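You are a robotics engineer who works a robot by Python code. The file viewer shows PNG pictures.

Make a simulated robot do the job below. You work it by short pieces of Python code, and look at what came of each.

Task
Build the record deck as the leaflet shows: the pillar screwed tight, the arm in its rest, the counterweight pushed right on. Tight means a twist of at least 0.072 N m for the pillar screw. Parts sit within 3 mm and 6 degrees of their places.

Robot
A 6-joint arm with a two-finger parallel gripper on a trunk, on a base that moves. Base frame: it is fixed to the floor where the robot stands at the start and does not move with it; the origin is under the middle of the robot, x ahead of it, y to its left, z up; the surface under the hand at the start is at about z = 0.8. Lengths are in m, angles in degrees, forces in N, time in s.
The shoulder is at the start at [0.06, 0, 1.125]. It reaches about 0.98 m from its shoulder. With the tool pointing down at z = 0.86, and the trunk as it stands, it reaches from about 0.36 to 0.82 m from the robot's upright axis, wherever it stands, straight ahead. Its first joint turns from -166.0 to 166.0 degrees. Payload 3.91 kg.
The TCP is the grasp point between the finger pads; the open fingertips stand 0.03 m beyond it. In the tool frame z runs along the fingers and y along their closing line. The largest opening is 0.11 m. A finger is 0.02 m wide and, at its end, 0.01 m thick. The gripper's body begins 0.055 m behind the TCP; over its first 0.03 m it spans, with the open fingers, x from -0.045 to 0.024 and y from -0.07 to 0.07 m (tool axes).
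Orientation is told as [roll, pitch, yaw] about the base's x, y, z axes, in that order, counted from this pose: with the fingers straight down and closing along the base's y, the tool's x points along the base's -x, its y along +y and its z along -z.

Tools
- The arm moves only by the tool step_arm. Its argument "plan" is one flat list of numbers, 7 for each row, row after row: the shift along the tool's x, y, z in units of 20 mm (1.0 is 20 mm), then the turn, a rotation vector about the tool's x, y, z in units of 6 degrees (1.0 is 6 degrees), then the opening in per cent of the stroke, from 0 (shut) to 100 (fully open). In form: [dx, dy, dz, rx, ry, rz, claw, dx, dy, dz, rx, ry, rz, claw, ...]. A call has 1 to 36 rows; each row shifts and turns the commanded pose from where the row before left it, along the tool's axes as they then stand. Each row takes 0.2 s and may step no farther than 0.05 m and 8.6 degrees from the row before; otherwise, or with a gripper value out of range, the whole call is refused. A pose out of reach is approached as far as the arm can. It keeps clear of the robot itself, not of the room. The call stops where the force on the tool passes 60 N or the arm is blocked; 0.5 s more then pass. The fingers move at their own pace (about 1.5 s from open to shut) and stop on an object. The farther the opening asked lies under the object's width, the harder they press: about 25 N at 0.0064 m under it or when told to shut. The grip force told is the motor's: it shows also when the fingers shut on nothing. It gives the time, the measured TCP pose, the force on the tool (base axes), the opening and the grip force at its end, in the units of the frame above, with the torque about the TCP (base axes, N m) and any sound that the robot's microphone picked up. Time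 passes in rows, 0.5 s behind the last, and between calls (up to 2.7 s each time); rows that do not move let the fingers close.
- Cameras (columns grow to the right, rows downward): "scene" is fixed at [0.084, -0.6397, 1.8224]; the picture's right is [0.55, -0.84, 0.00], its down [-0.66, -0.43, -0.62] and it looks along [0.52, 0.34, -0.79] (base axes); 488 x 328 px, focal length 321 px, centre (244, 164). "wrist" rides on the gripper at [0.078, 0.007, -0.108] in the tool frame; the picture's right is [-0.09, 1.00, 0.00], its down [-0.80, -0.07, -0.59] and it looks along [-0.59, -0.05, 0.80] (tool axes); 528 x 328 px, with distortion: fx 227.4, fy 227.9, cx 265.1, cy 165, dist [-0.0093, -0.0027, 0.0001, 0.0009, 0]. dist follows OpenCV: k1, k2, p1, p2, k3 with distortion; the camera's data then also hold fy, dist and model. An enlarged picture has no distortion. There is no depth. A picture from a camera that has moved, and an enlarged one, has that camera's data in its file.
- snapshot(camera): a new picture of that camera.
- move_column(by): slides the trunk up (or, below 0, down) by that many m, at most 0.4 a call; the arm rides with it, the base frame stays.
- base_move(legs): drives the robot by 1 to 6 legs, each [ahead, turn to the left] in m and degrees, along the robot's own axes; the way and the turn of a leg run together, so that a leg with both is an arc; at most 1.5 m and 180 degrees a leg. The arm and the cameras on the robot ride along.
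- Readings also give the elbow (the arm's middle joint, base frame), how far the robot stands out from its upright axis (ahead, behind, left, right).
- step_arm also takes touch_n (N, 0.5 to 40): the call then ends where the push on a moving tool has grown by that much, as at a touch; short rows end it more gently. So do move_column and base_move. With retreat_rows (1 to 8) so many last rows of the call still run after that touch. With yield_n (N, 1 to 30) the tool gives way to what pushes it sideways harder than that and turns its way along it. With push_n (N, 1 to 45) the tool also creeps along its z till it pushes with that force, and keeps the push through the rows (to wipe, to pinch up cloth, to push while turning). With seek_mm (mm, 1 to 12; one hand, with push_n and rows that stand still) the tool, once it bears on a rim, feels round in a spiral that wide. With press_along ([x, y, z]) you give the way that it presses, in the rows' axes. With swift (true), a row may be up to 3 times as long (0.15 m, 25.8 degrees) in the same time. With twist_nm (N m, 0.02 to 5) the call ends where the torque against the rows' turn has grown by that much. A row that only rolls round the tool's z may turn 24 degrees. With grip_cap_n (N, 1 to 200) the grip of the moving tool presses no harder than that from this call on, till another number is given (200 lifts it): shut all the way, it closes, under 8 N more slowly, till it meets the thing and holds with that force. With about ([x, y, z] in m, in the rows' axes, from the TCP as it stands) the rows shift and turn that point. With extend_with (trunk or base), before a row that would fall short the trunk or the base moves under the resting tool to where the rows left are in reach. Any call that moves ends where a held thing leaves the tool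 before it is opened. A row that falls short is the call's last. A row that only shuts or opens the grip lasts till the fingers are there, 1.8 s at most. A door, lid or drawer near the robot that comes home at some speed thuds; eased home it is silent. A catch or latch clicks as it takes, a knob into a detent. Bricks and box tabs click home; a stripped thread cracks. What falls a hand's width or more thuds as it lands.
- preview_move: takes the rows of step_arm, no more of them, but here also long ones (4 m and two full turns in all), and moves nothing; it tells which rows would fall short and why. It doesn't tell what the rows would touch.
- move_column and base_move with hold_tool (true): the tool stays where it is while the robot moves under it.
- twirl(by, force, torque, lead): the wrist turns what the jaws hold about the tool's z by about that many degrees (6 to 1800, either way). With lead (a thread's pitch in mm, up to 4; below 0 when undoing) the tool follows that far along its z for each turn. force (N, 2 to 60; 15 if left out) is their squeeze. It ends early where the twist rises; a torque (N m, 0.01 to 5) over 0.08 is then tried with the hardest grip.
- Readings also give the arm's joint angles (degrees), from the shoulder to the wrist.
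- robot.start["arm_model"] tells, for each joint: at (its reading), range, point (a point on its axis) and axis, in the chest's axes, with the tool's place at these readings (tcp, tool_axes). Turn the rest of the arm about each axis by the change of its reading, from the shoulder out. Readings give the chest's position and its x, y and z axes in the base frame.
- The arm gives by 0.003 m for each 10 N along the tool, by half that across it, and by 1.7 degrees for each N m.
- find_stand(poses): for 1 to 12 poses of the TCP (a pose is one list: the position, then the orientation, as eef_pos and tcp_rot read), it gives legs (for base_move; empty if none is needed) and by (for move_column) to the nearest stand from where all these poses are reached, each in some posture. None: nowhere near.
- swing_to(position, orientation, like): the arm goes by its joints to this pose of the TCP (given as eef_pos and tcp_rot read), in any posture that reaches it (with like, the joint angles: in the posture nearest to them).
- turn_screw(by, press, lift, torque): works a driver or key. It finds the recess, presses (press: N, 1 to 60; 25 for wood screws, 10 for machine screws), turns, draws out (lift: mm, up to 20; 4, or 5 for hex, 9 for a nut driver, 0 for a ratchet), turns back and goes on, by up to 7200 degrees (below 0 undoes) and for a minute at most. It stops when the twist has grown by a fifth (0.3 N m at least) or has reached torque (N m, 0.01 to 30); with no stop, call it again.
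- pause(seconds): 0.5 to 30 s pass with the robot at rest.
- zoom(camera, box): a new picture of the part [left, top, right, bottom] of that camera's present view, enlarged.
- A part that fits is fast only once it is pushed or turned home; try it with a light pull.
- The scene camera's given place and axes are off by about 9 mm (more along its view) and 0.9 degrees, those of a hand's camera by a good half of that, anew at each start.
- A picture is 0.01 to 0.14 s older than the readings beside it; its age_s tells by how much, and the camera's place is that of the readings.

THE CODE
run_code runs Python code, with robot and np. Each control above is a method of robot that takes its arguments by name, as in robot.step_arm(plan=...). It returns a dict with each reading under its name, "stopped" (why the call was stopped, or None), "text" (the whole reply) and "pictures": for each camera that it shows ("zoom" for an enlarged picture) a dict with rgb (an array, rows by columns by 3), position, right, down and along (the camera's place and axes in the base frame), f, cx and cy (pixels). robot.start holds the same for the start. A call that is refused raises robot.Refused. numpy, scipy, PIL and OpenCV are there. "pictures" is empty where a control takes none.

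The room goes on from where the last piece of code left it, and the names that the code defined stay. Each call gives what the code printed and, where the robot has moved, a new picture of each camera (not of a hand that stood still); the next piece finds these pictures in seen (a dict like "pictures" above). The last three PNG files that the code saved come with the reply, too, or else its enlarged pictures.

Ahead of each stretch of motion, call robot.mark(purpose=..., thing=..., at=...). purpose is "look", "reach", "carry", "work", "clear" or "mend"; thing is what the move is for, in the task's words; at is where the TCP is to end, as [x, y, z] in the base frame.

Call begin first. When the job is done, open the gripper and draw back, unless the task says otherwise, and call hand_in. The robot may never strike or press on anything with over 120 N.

Request:
begin()

```text
The code runs in /workdir/runs/start0.
time_s: 0.0
eef_pos: [0.4994, -0.053, 1.069]
tcp_rot: [-0.1, 0.0, 0.0]
wrist_force: [-0.4, 0.7, -0.4]
ft_torque: [0.0, -0.01, -0.01]
finger_gap: 0.1101
grip_force: 0.1
joint angles: [6.8, 16.0, 0.0, 117.0, 0.0, 47.0, -6.9]
elbow: [0.2067, -0.0188, 1.4985]
trunk travel left (down, up): [-0.55, 0.06]
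robot x, y, heading: [0.0028, 0.0008, -0.1]
stands out: [0.55, 0.26, 0.263, 0.263]
chest position: [0.0005, 0.0006, 1.1243]
chest axes: [[1.0, 0.0, -0.0001], [0.0, 1.0, 0.0], [0.0001, 0.0, 1.0]]
at 0 s; pictures: scene, wrist
```

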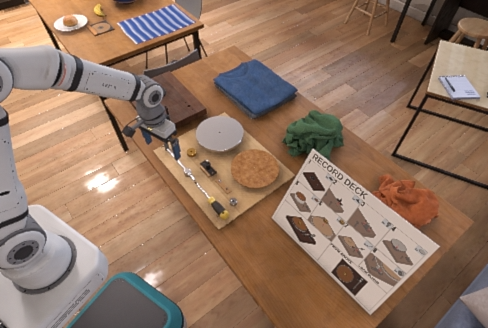

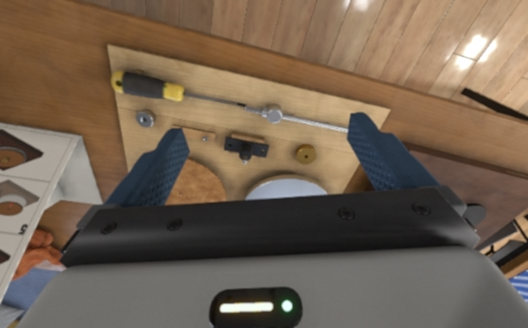

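```python
from PIL import Image
print(robot.start.keys())
print(robot.start['arm_model'])
def save(p,name,scale=1):
    im=Image.fromarray(np.asarray(p['rgb']).astype(np.uint8))
    if scale!=1: im=im.resize((int(im.width*scale),int(im.height*scale)),Image.LANCZOS)
    im.save(name); return im
z=robot.zoom(camera='scene',box=[265,140,450,320])
p=z['pictures']['zoom']; print(p['rgb'].shape,{k:v for k,v in p.items() if k!='rgb'})
save(p,'leaf.png',2)
z=robot.zoom(camera='scene',box=[130,70,300,240]); save(z['pictures']['zoom'],'parts.png',2)
```

```text
dict_keys(['stopped', 'text', 'time_s', 'eef_pos', 'tcp_rot', 'wrist_force', 'ft_torque', 'finger_gap', 'grip_force', 'joint angles', 'elbow', 'trunk travel left (down, up)', 'robot x, y, heading', 'stands out', 'chest position', 'chest axes', 'pictures', 'arm_model'])
{'at': [6.85, 16.02, 0.0, 117.02, 0.0, 46.96, -6.85], 'range': [[-164.0, 164.0], [-84.0, 118.0], [0.0, 0.0], [2.0, 147.0], [-164.0, 164.0], [-115.0, 115.0], [-172.0, 172.0]], 'point': [[0.0599, 0.0, -0.1598], [0.0599, 0.0, 0.0002], [0.0927, -0.004, 0.1155], [0.2055, -0.0175, 0.3742], [0.3171, -0.0309, 0.321], [0.4997, -0.0529, 0.1493], [0.4997, -0.0529, 0.0793]], 'axis': [[0.0001, 0.0, -1.0], [0.1193, 0.9929, 0.0], [0.0, 0.0, 0.0], [0.1193, 0.9929, 0.0], [0.7257, -0.0872, -0.6824], [0.1193, 0.9929, 0.0], [0.0001, 0.0, -1.0]], 'slides': [False, False, False, False, False, False, False], 'tcp': [0.4997, -0.0528, -0.0557], 'tool_axes': [[-1.0, 0.0, -0.0001], [0.0, 1.0, 0.0], [0.0001, 0.0, -1.0]]}
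(328, 488, 3) {'position': array([ 0.084 , -0.6397,  1.8224]), 'right': array([ 0.5468, -0.8373,  0.    ]), 'down': array([-0.6575, -0.4294, -0.6192]), 'along': array([ 0.5184,  0.3386, -0.7853]), 'f': 584.8, 'cx': 43.4, 'cy': 43.7, 'age_s': 0.042}
at 0 s; pictures: leaf.png, parts.png
```

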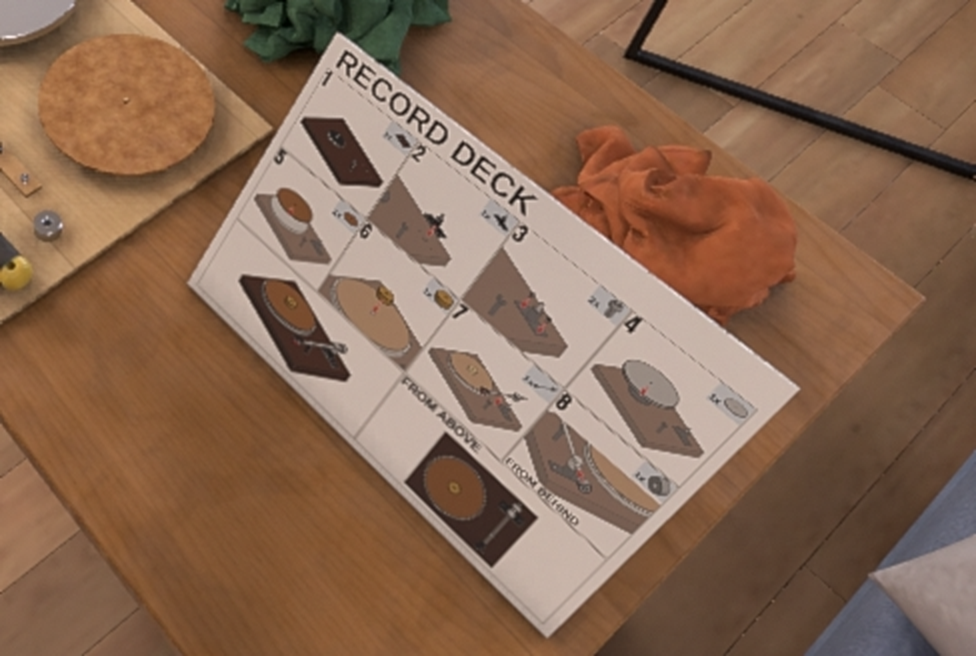

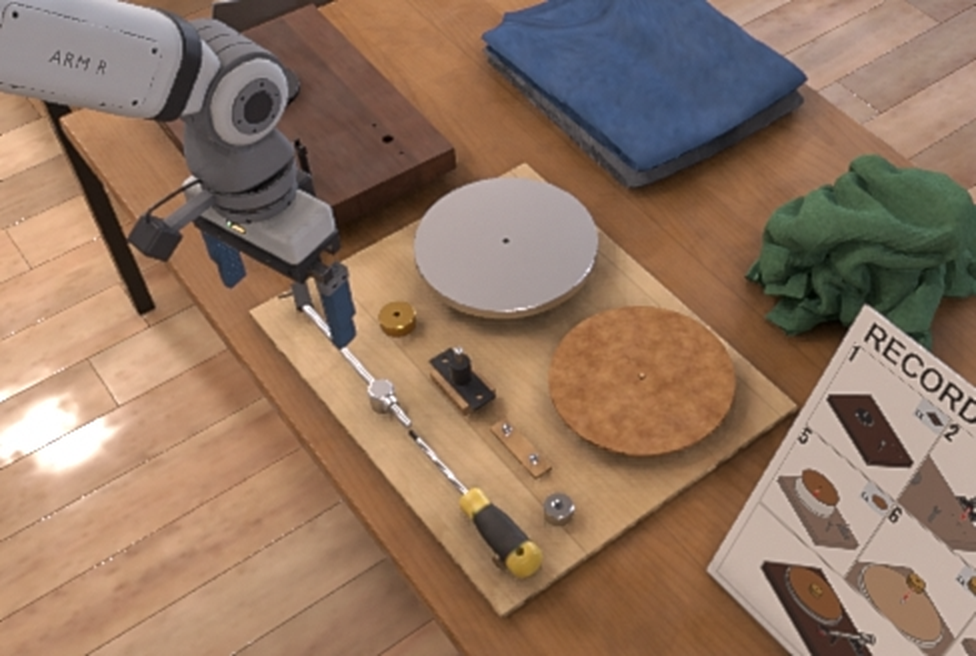

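```python
import cv2
def mosaic(cam,x0,y0,x1,y1,S=6):
    W,H=(488,328) if cam=='scene' else (528,328)
    bw,bh=W/S,H/S
    out=np.zeros((int((y1-y0)*S),int((x1-x0)*S),3),np.float32); wt=np.zeros(out.shape[:2],np.float32)
    base=robot.start['pictures'][cam] if cam=='scene' else None
    nx=int(np.ceil((x1-x0)/bw*1.02)); ny=int(np.ceil((y1-y0)/bh*1.02))
    xs=np.linspace(x0,max(x0,x1-bw),nx); ys=np.linspace(y0,max(y0,y1-bh),ny)
    for yy in ys:
        for xx in xs:
            z=robot.zoom(camera=cam,box=[float(xx),float(yy),float(xx+bw),float(yy+bh)])['pictures']['zoom']
            k=z['f']/base['f']
            # mosaic px (u,v): base px = x0+u/S
            s=S/k
            M=np.array([[s,0,(base['cx']-x0)*S - z['cx']*s],[0,s,(base['cy']-y0)*S - z['cy']*s]])
            w=cv2.warpAffine(z['rgb'].astype(np.float32),M,out.shape[1::-1],flags=cv2.INTER_CUBIC)
            m=cv2.warpAffine(np.pad(np.ones((z['rgb'].shape[0]-4,z['rgb'].shape[1]-4),np.float32),2),M,out.shape[1::-1])
            out+=w*m[...,None]; wt+=m
    out/=np.maximum(wt,1e-6)[...,None]
    d=dict(base); d['rgb']=np.clip(out,0,255).astype(np.uint8); d['f']=base['f']*S; d['cx']=(base['cx']-x0)*S; d['cy']=(base['cy']-y0)*S
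    return d
print({k:v for k,v in robot.start['pictures']['scene'].items() if k!='rgb'})
print({k:v for k,v in robot.start['pictures']['wrist'].items() if k!='rgb'})
L=mosaic('scene',268,145,444,318)
save(L,'leafm.png')
# corners in first zoom (2x) -> base px
c=np.array([[338,33],[799,388],[547,637],[188,284]])/2.0
k=584.8/robot.start['pictures']['scene']['f']
cb=(c-np.array([43.4,43.7]))/k+np.array([244,164])
cm=(cb-np.array([268,145]))*6
Hh=cv2.getPerspectiveTransform(cm.astype(np.float32),np.array([[0,0],[1600,0],[1600,1150],[0,1150]],np.float32))
R=cv2.warpPerspective(L['rgb'],Hh,(1600,1150),flags=cv2.INTER_CUBIC)
Image.fromarray(R).save('leafr.png')
```

```text
{'position': array([ 0.084 , -0.6397,  1.8224]), 'right': array([ 0.5468, -0.8373,  0.    ]), 'down': array([-0.6575, -0.4294, -0.6192]), 'along': array([ 0.5184,  0.3386, -0.7853]), 'f': 321.0, 'cx': 244.0, 'cy': 164.0, 'age_s': 0.042}
{'position': array([ 0.4217, -0.0464,  1.1774]), 'right': array([8.740e-02, 9.961e-01, 6.000e-04]), 'down': array([ 0.8008, -0.0707,  0.5949]), 'along': array([ 0.5926, -0.0516, -0.8039]), 'f': 227.4, 'cx': 265.1, 'cy': 165.0, 'fy': 227.9, 'dist': array([-0.0093, -0.0027,  0.0001,  0.0009,  0.    ]), 'model': 'radial', 'age_s': 0.025}
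at 0 s; pictures: leafm.png, leafr.png
```

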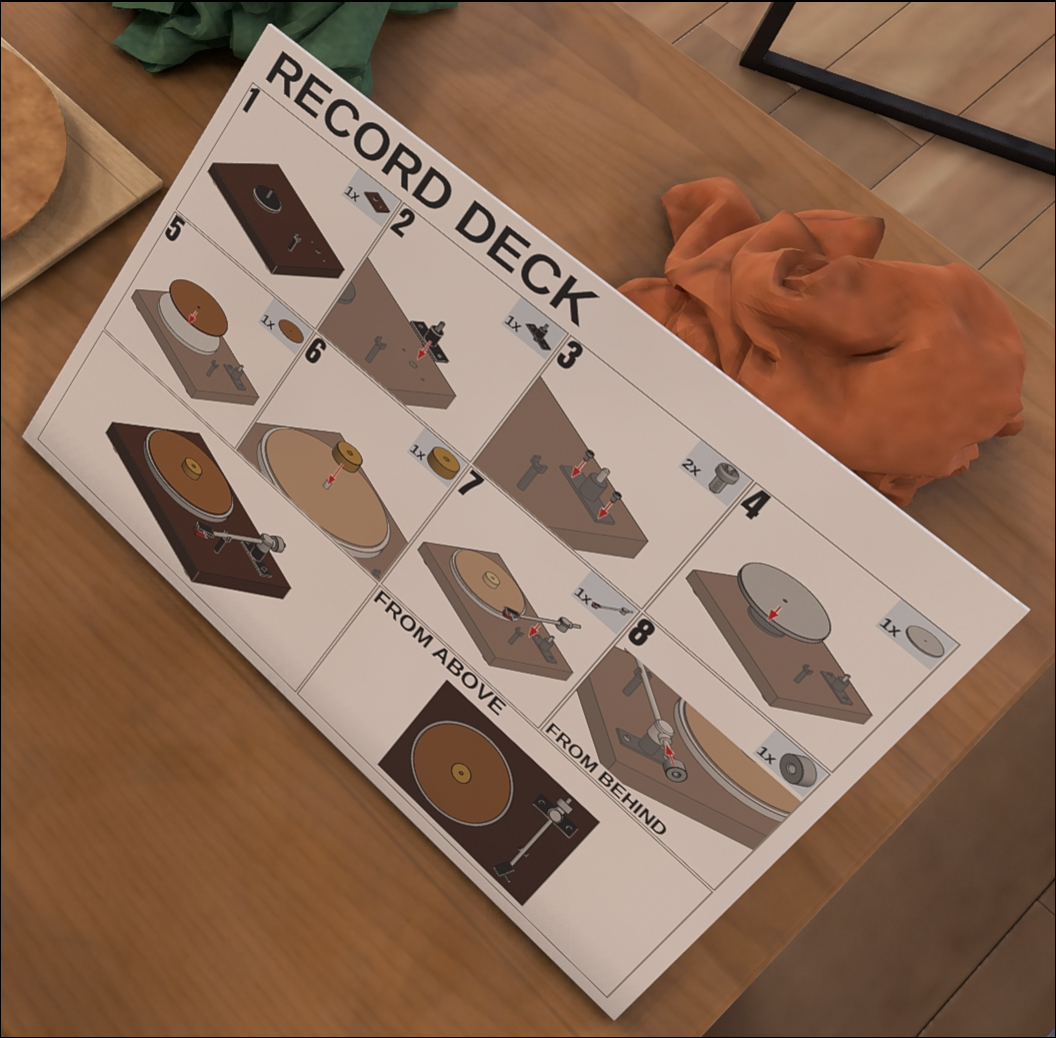

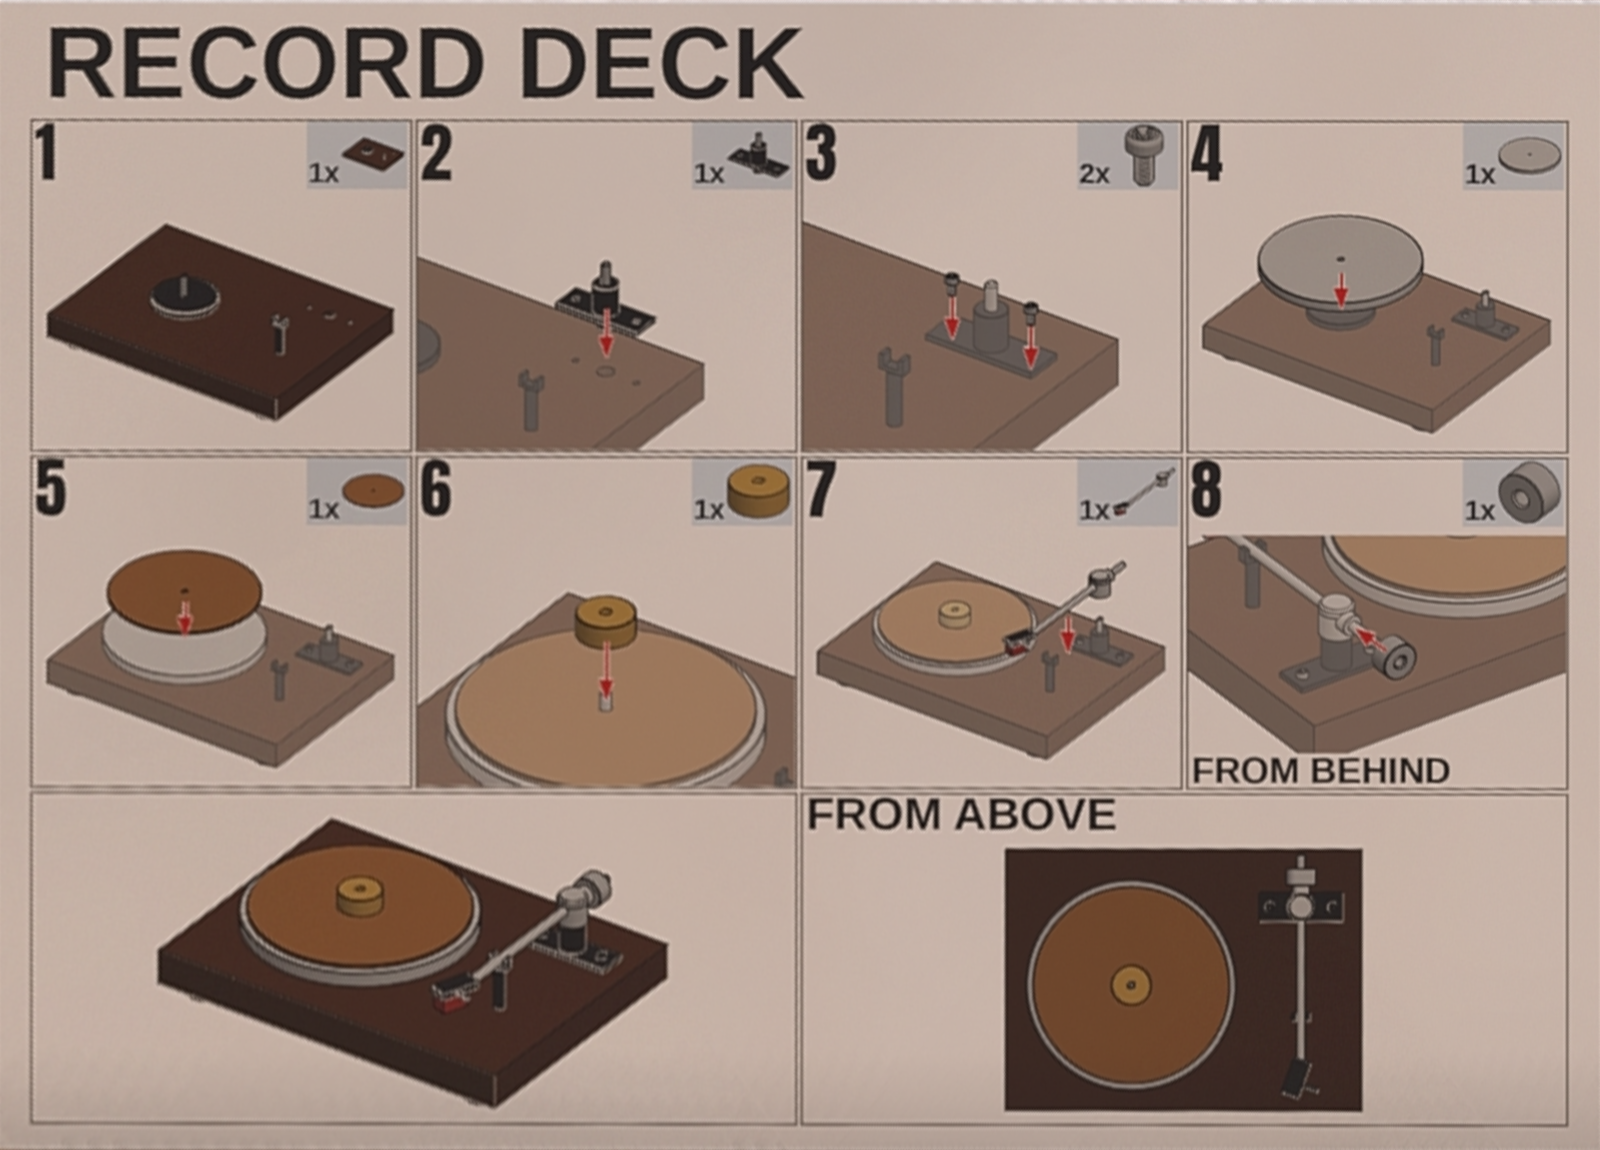

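```python
P=mosaic('scene',140,105,300,235); save(P,'partsm.png',1.6)
Q=mosaic('scene',120,60,220,140); save(Q,'plinth.png',2)
Image.fromarray(R[110:800,400:1600]).resize((2000,1150),Image.LANCZOS).save('leaf2.png')
```

```text
at 0 s; pictures: partsm.png, plinth.png, leaf2.png
```

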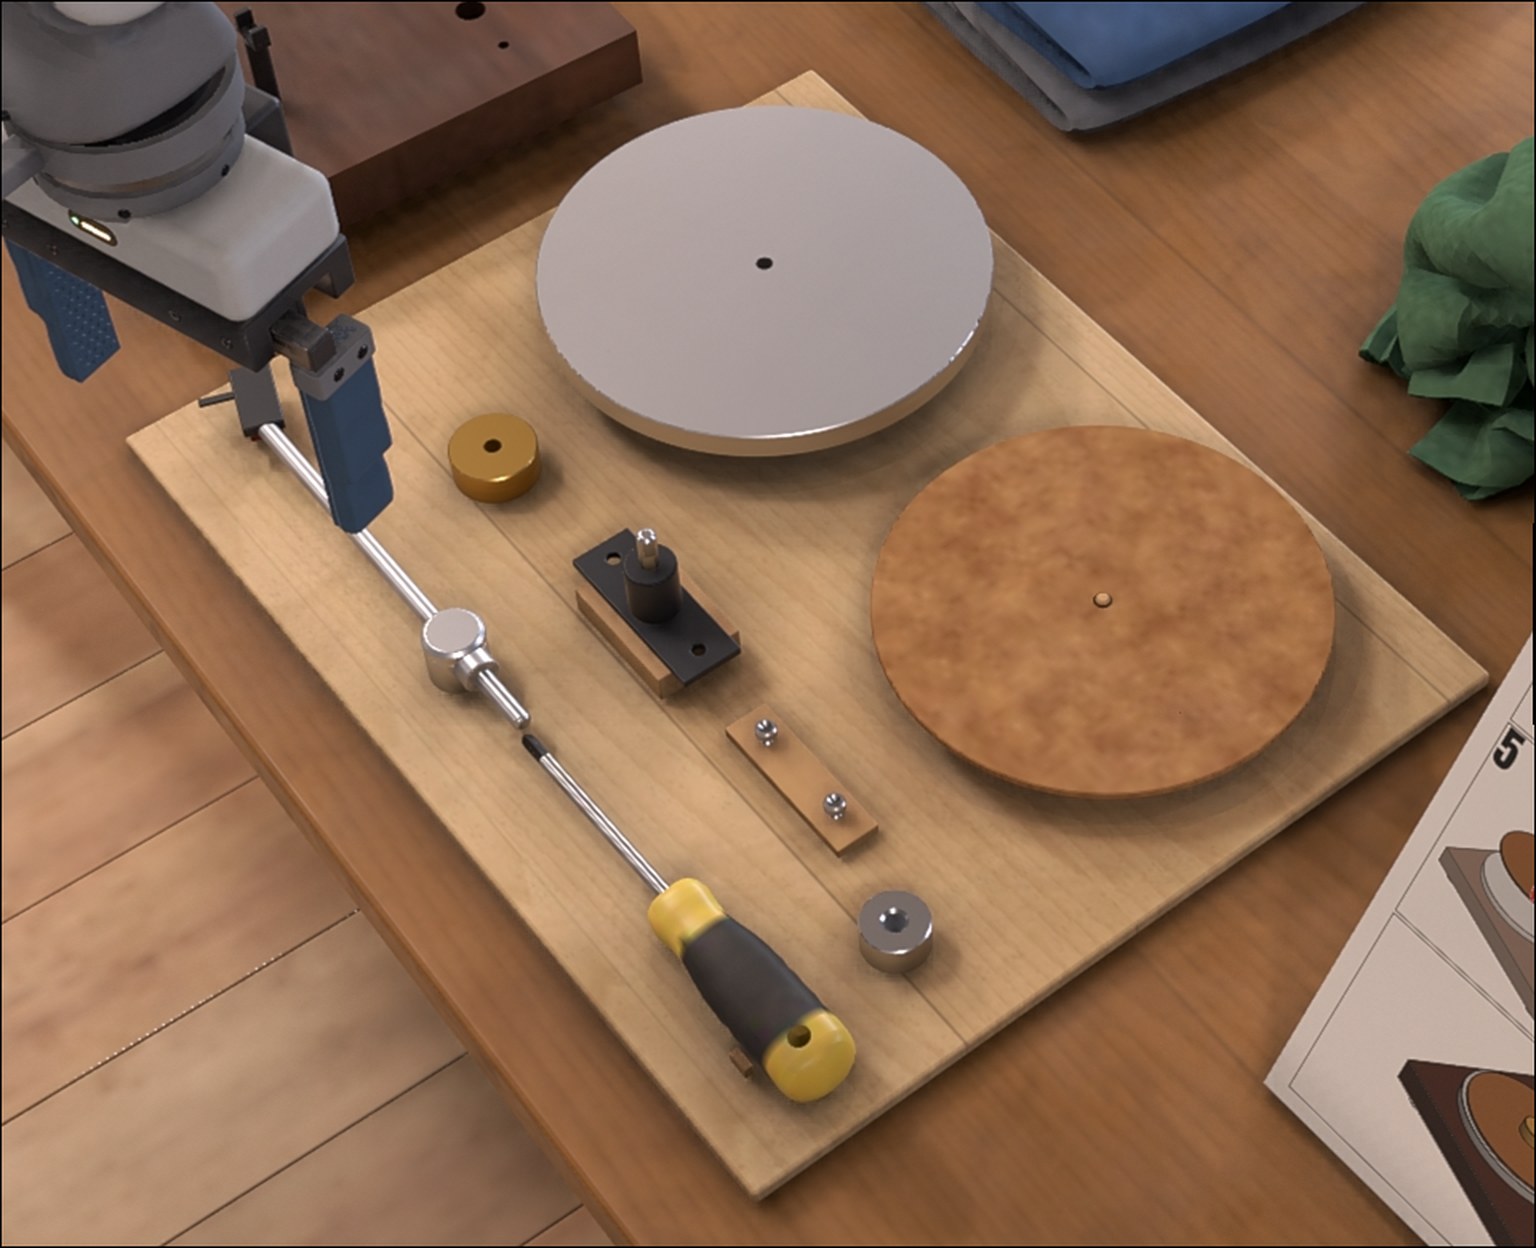

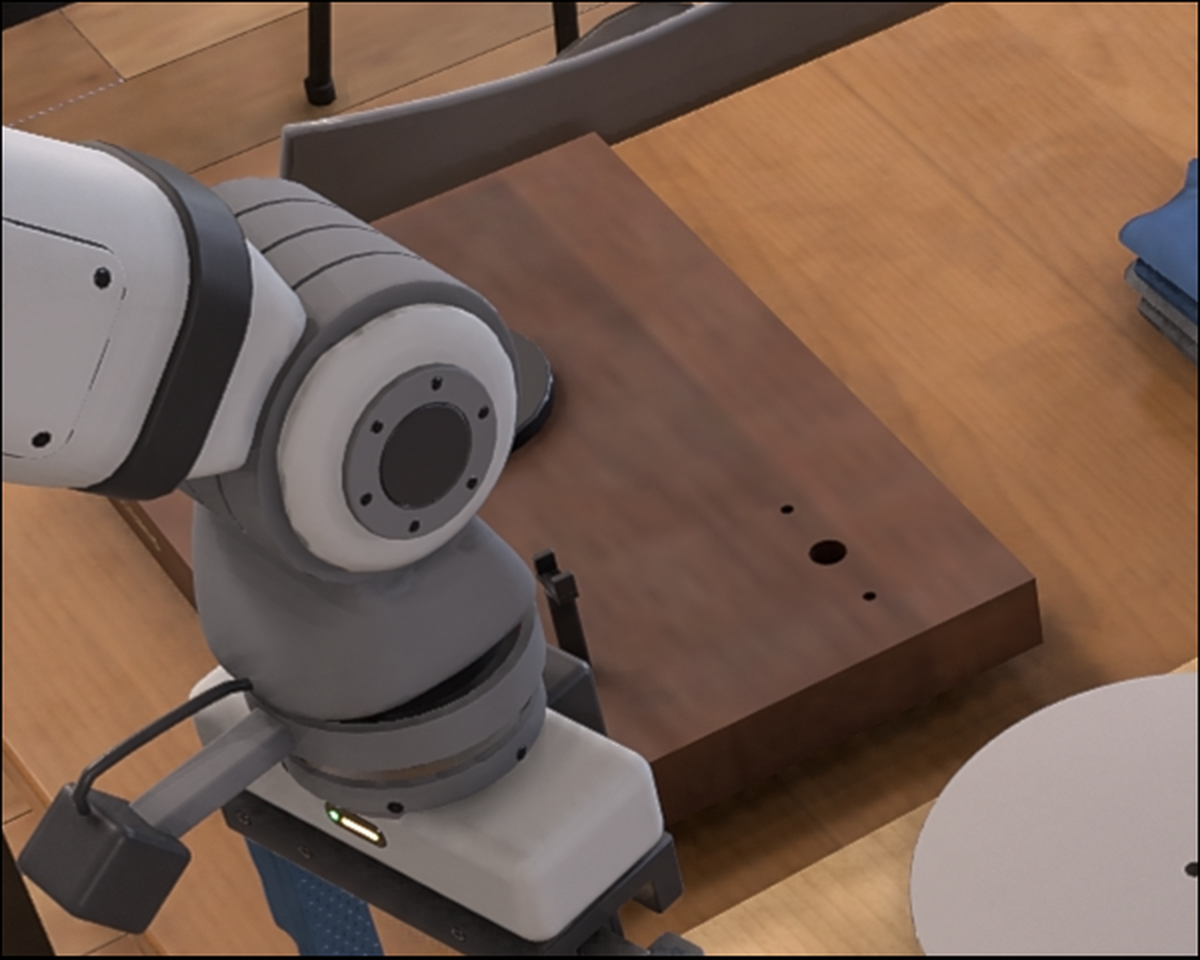

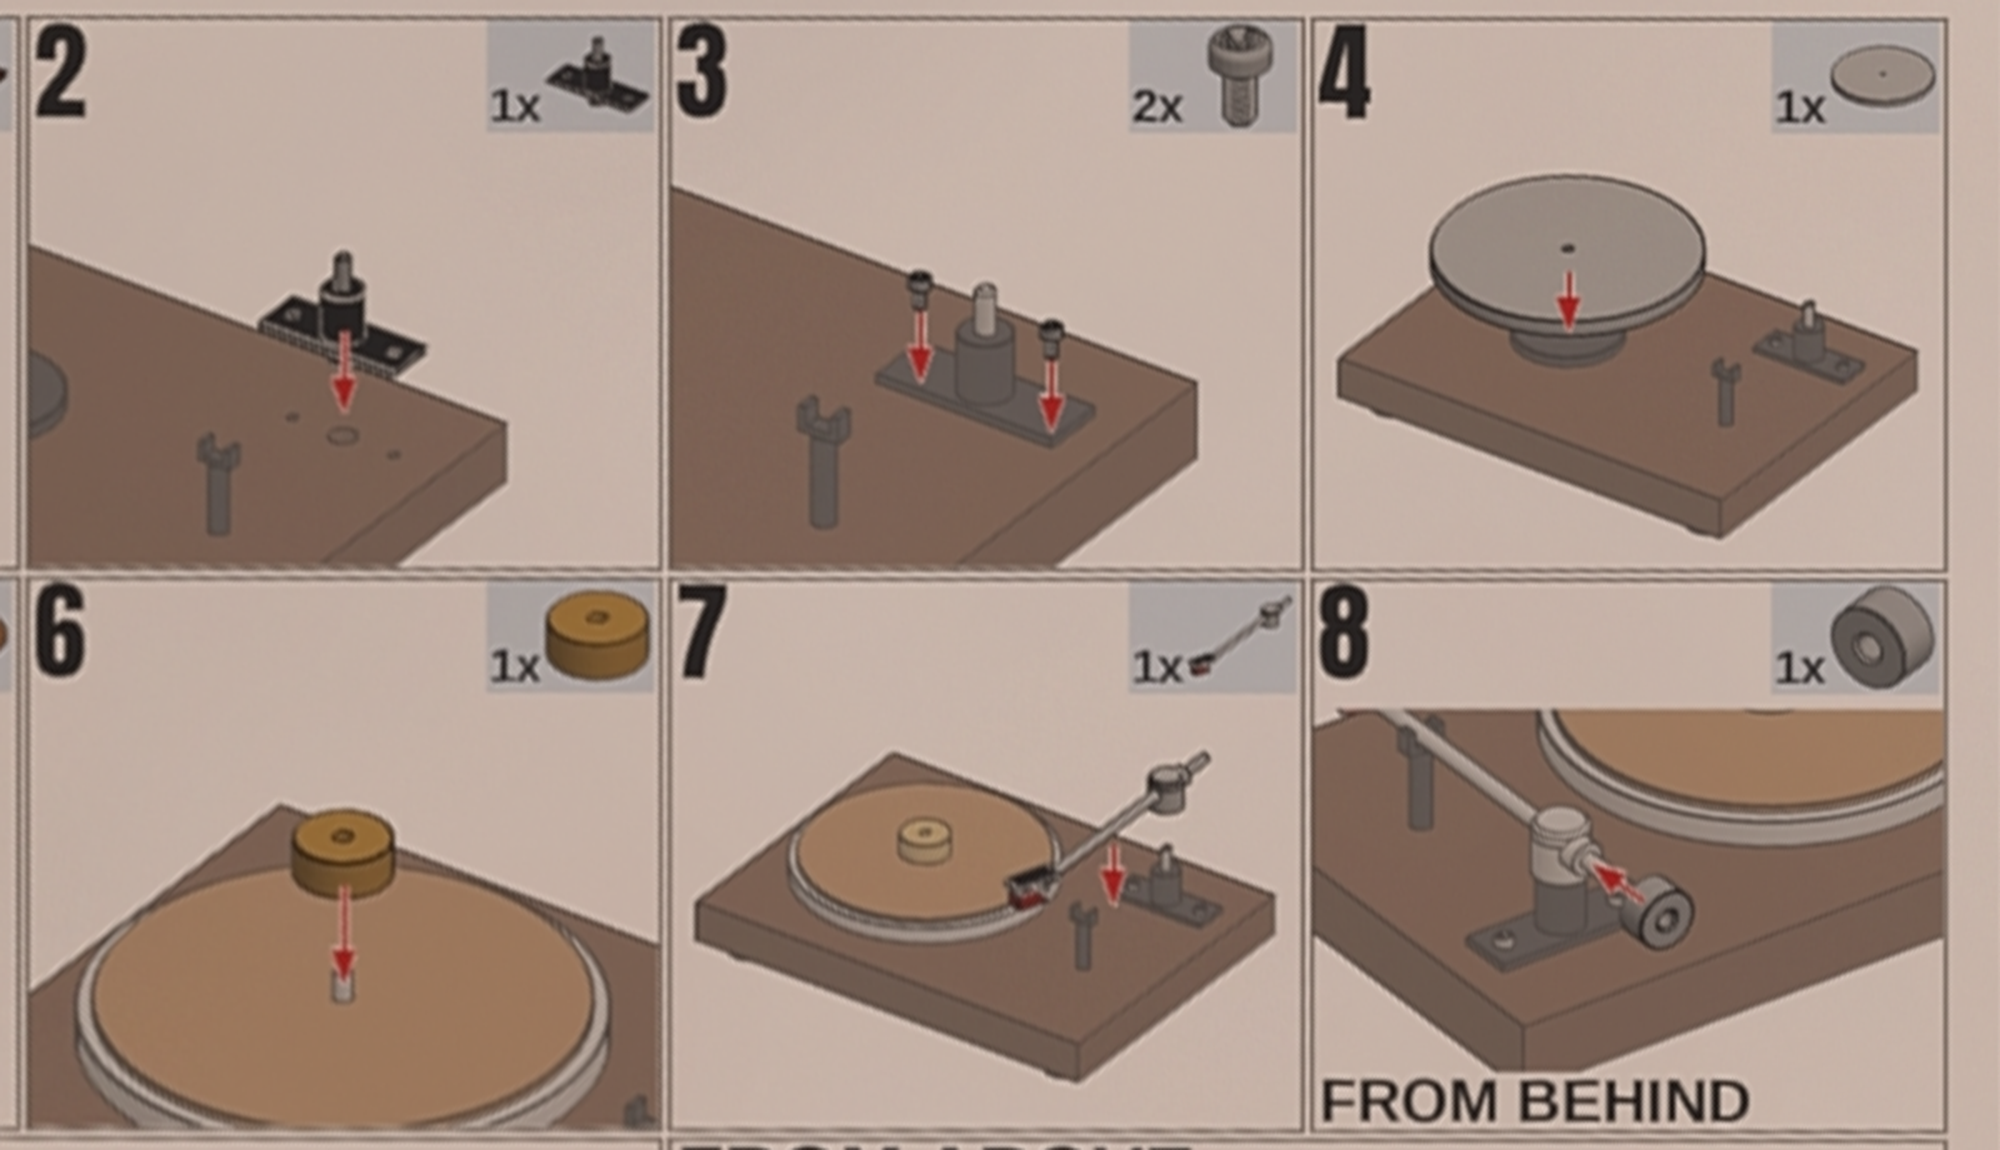

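```python
def mosaic(cam,x0,y0,x1,y1,S=6):
    W,H=(488,328) if cam=='scene' else (528,328)
    f0,cx0,cy0=(321.0,244.0,164.0) if cam=='scene' else (227.4,265.1,165.0)
    bw,bh=W/S,H/S
    out=np.zeros((int((y1-y0)*S),int((x1-x0)*S),3),np.float32); wt=np.zeros(out.shape[:2],np.float32)
    nx=int(np.ceil(max(0,(x1-x0)-bw)/(bw*0.92)))+1; ny=int(np.ceil(max(0,(y1-y0)-bh)/(bh*0.92)))+1
    xs=np.linspace(x0,max(x0,x1-bw),nx); ys=np.linspace(y0,max(y0,y1-bh),ny)
    for yy in ys:
        for xx in xs:
            xx_=min(max(xx,0),W-bw); yy_=min(max(yy,0),H-bh)
            z=robot.zoom(camera=cam,box=[float(xx_),float(yy_),float(xx_+bw),float(yy_+bh)])['pictures']['zoom']
            k=z['f']/f0
            s=S/k
            M=np.array([[s,0,(cx0-x0)*S - z['cx']*s],[0,s,(cy0-y0)*S - z['cy']*s]])
            w=cv2.warpAffine(z['rgb'].astype(np.float32),M,out.shape[1::-1],flags=cv2.INTER_CUBIC)
            m=cv2.warpAffine(np.pad(np.ones((z['rgb'].shape[0]-4,z['rgb'].shape[1]-4),np.float32),2),M,out.shape[1::-1])
            out+=w*m[...,None]; wt+=m
    out/=np.maximum(wt,1e-6)[...,None]
    d={k:z[k] for k in ('position','right','down','along')}; d['rgb']=np.clip(out,0,255).astype(np.uint8); d['f']=f0*S; d['cx']=(cx0-x0)*S; d['cy']=(cy0-y0)*S
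    d['last']={k:v for k,v in z.items() if k!='rgb'}
    return d
W0=mosaic('wrist',100,35,400,210); print(W0['last']); save(W0,'w0.png')
```

```text
{'position': array([ 0.4217, -0.0464,  1.1774]), 'right': array([8.740e-02, 9.961e-01, 6.000e-04]), 'down': array([ 0.8008, -0.0707,  0.5949]), 'along': array([ 0.5926, -0.0516, -0.8039]), 'f': 1359.3, 'cx': -280.4, 'cy': 58.6, 'age_s': 0.025}
at 0 s; pictures: w0.png
```

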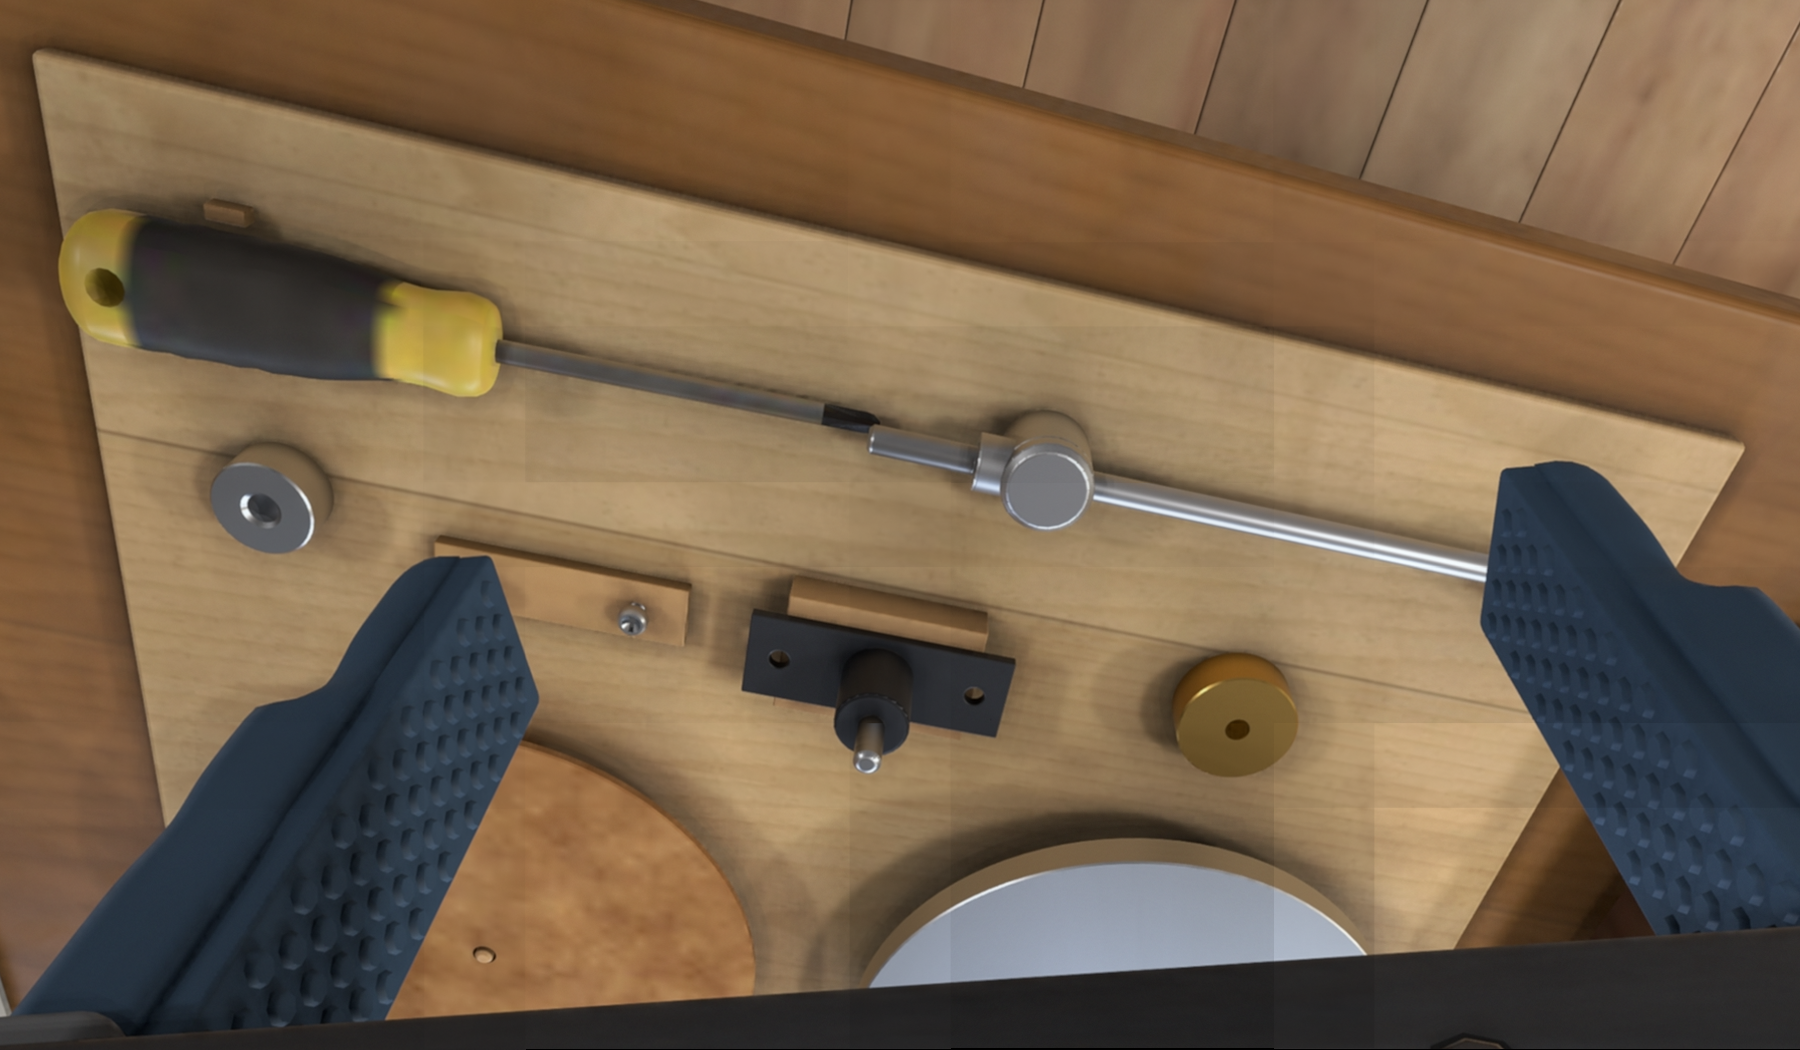

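```python
from scipy.spatial.transform import Rotation as Rot
from scipy.optimize import least_squares
np.set_printoptions(precision=4,suppress=True,linewidth=160)
def ray(c,u,v):
    d=np.asarray(c['along'])+np.asarray(c['right'])*(u-c['cx'])/c['f']+np.asarray(c['down'])*(v-c['cy'])/c['f']
    return np.asarray(c['position']),d/np.linalg.norm(d)
def tri(rays):
    A=np.zeros((3,3));b=np.zeros(3)
    for o,d in rays:
        M=np.eye(3)-np.outer(d,d);A+=M;b+=M@o
    x=np.linalg.solve(A,b)
    return x,[np.linalg.norm((np.eye(3)-np.outer(d,d))@(x-o)) for o,d in rays]
def onz(c,u,v,z):
    o,d=ray(c,u,v); return o+d*(z-o[2])/d[2]
def proj(c,X):
    d=np.asarray(X)-np.asarray(c['position']); w=d@np.asarray(c['along'])
    return np.stack([c['cx']+c['f']*(d@np.asarray(c['right']))/w,c['cy']+c['f']*(d@np.asarray(c['down']))/w],-1)
pts=dict(pin=((646,537),(867,762)),phL=((613,557),(974,694)),phR=((698,649),(779,658)),puck=((492,445),(1237,729)),cw=((894,918),(261,509)),s1=((766,730),(632,622)),hub=((454,631),(1047,487)),mat=((1102,599),(484,955)),dhole=((799,1035),(104,287)),dtip=((526,738),(880,421)),c1=((760,1193),(35,52)),c2=((127,439),(1744,446)),stub=((524,721),(872,440)),pc1=((573,562),(1016,659)),pc2=((685,683),(752,611)),pc3=((740,648),(742,690)),pc4=((628,529),(996,737)),dneck=((665,889),(500,350)))
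for k,(a,b) in pts.items():
    x,e=tri([ray(P,a[0]/1.6,a[1]/1.6),ray(W0,*b)]); print(k,x,np.round(e,4))
for n,(u,v) in dict(h1=(787,509),h0=(827,552),h2=(869,596),cA=(595,132),cB=(1033,577),cC=(655,762)).items():
    print(n,onz(Q,u/2,v/2,0.835))
print('platter',onz(P,764/1.6,263/1.6,0.84),onz(P,537/1.6,275/1.6,0.84),onz(P,993/1.6,260/1.6,0.84))
print('mat',onz(P,1102/1.6,599/1.6,0.83),onz(P,871/1.6,610/1.6,0.83),onz(P,1335/1.6,610/1.6,0.83))
```

```text
pin [ 0.6492 -0.101   0.862 ] [0.0037 0.0037]
phL [ 0.6582 -0.0715  0.8181] [0.0046 0.0046]
phR [ 0.6384 -0.13    0.8199] [0.0044 0.0044]
puck [0.6824 0.0126 0.8124] [0.0042 0.0042]
cw [ 0.576  -0.2681  0.8211] [0.0045 0.0045]
s1 [ 0.6243 -0.1738  0.8147] [0.0039 0.0039]
hub [ 0.587  -0.045   0.8269] [0.0052 0.0052]
mat [ 0.7476 -0.2557  0.8246] [0.0034 0.0034]
dhole [ 0.5083 -0.2727  0.8374] [0.0044 0.0044]
dtip [ 0.5716 -0.0912  0.8068] [0.0049 0.0049]
c1 [ 0.4613 -0.2855  0.804 ] [0.0052 0.0052]
c2 [0.6056 0.1601 0.7975] [0.0054 0.0054]
stub [ 0.5715 -0.0925  0.8198] [0.0047 0.0047]
pc1 [ 0.6484 -0.0575  0.8153] [0.0048 0.0048]
pc2 [ 0.6219 -0.1354  0.8194] [0.0046 0.0046]
pc3 [ 0.6488 -0.1437  0.8194] [0.004 0.004]
pc4 [ 0.676  -0.066   0.8155] [0.0038 0.0038]
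dneck [ 0.5381 -0.1872  0.8212] [0.0053 0.0053]
h1 [0.8914 0.2097 0.835 ]
h0 [0.8807 0.1812 0.835 ]
h2 [0.8702 0.1523 0.835 ]
cA [1.0327 0.4312 0.835 ]
cB [0.9124 0.107  0.835 ]
cC [0.7585 0.1615 0.835 ]
platter [ 0.8185 -0.0367  0.84  ] [0.7581 0.0424 0.84  ] [ 0.8751 -0.1201  0.84  ]
mat [ 0.748  -0.2563  0.83  ] [ 0.692  -0.1809  0.83  ] [ 0.7949 -0.3384  0.83  ]
at 0 s; pictures: none, as the robot has not moved
```

```python
S0=robot.start['pictures']['scene']
F=mosaic('scene',0,0,488,328,S=3); save(F,'full.png')
WF=mosaic('wrist',0,0,528,328,S=3); save(WF,'wfull.png')
G0=mosaic('scene',115,70,195,170); save(G0,'grip.png',2)
for n,(u,v) in dict(e1=(150,160),e2=(272,327),e3=(101,92),leafBL=(273,218),leafBR=(370,315)).items():
    x=onz(S0,u,v,0.795); print(n,x, 'a,b',x[0]*.951-x[1]*.308,x[0]*.308+x[1]*.951)
```

```text
e1 [0.5682 0.1387 0.795 ] a,b 0.49764114346095517 0.3069269277302693
e2 [ 0.301  -0.5953  0.795 ] a,b 0.4695603153400079 -0.4734413864423734
e3 [0.7552 0.6444 0.795 ] a,b 0.5196998041815162 0.8454088965695239
leafBL [ 0.6121 -0.4194  0.795 ] a,b 0.7112755052959514 -0.21032801635738688
leafBR [ 0.4884 -0.823   0.795 ] a,b 0.7179320428586105 -0.6322307018062361
at 0 s; pictures: full.png, wfull.png, grip.png
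```

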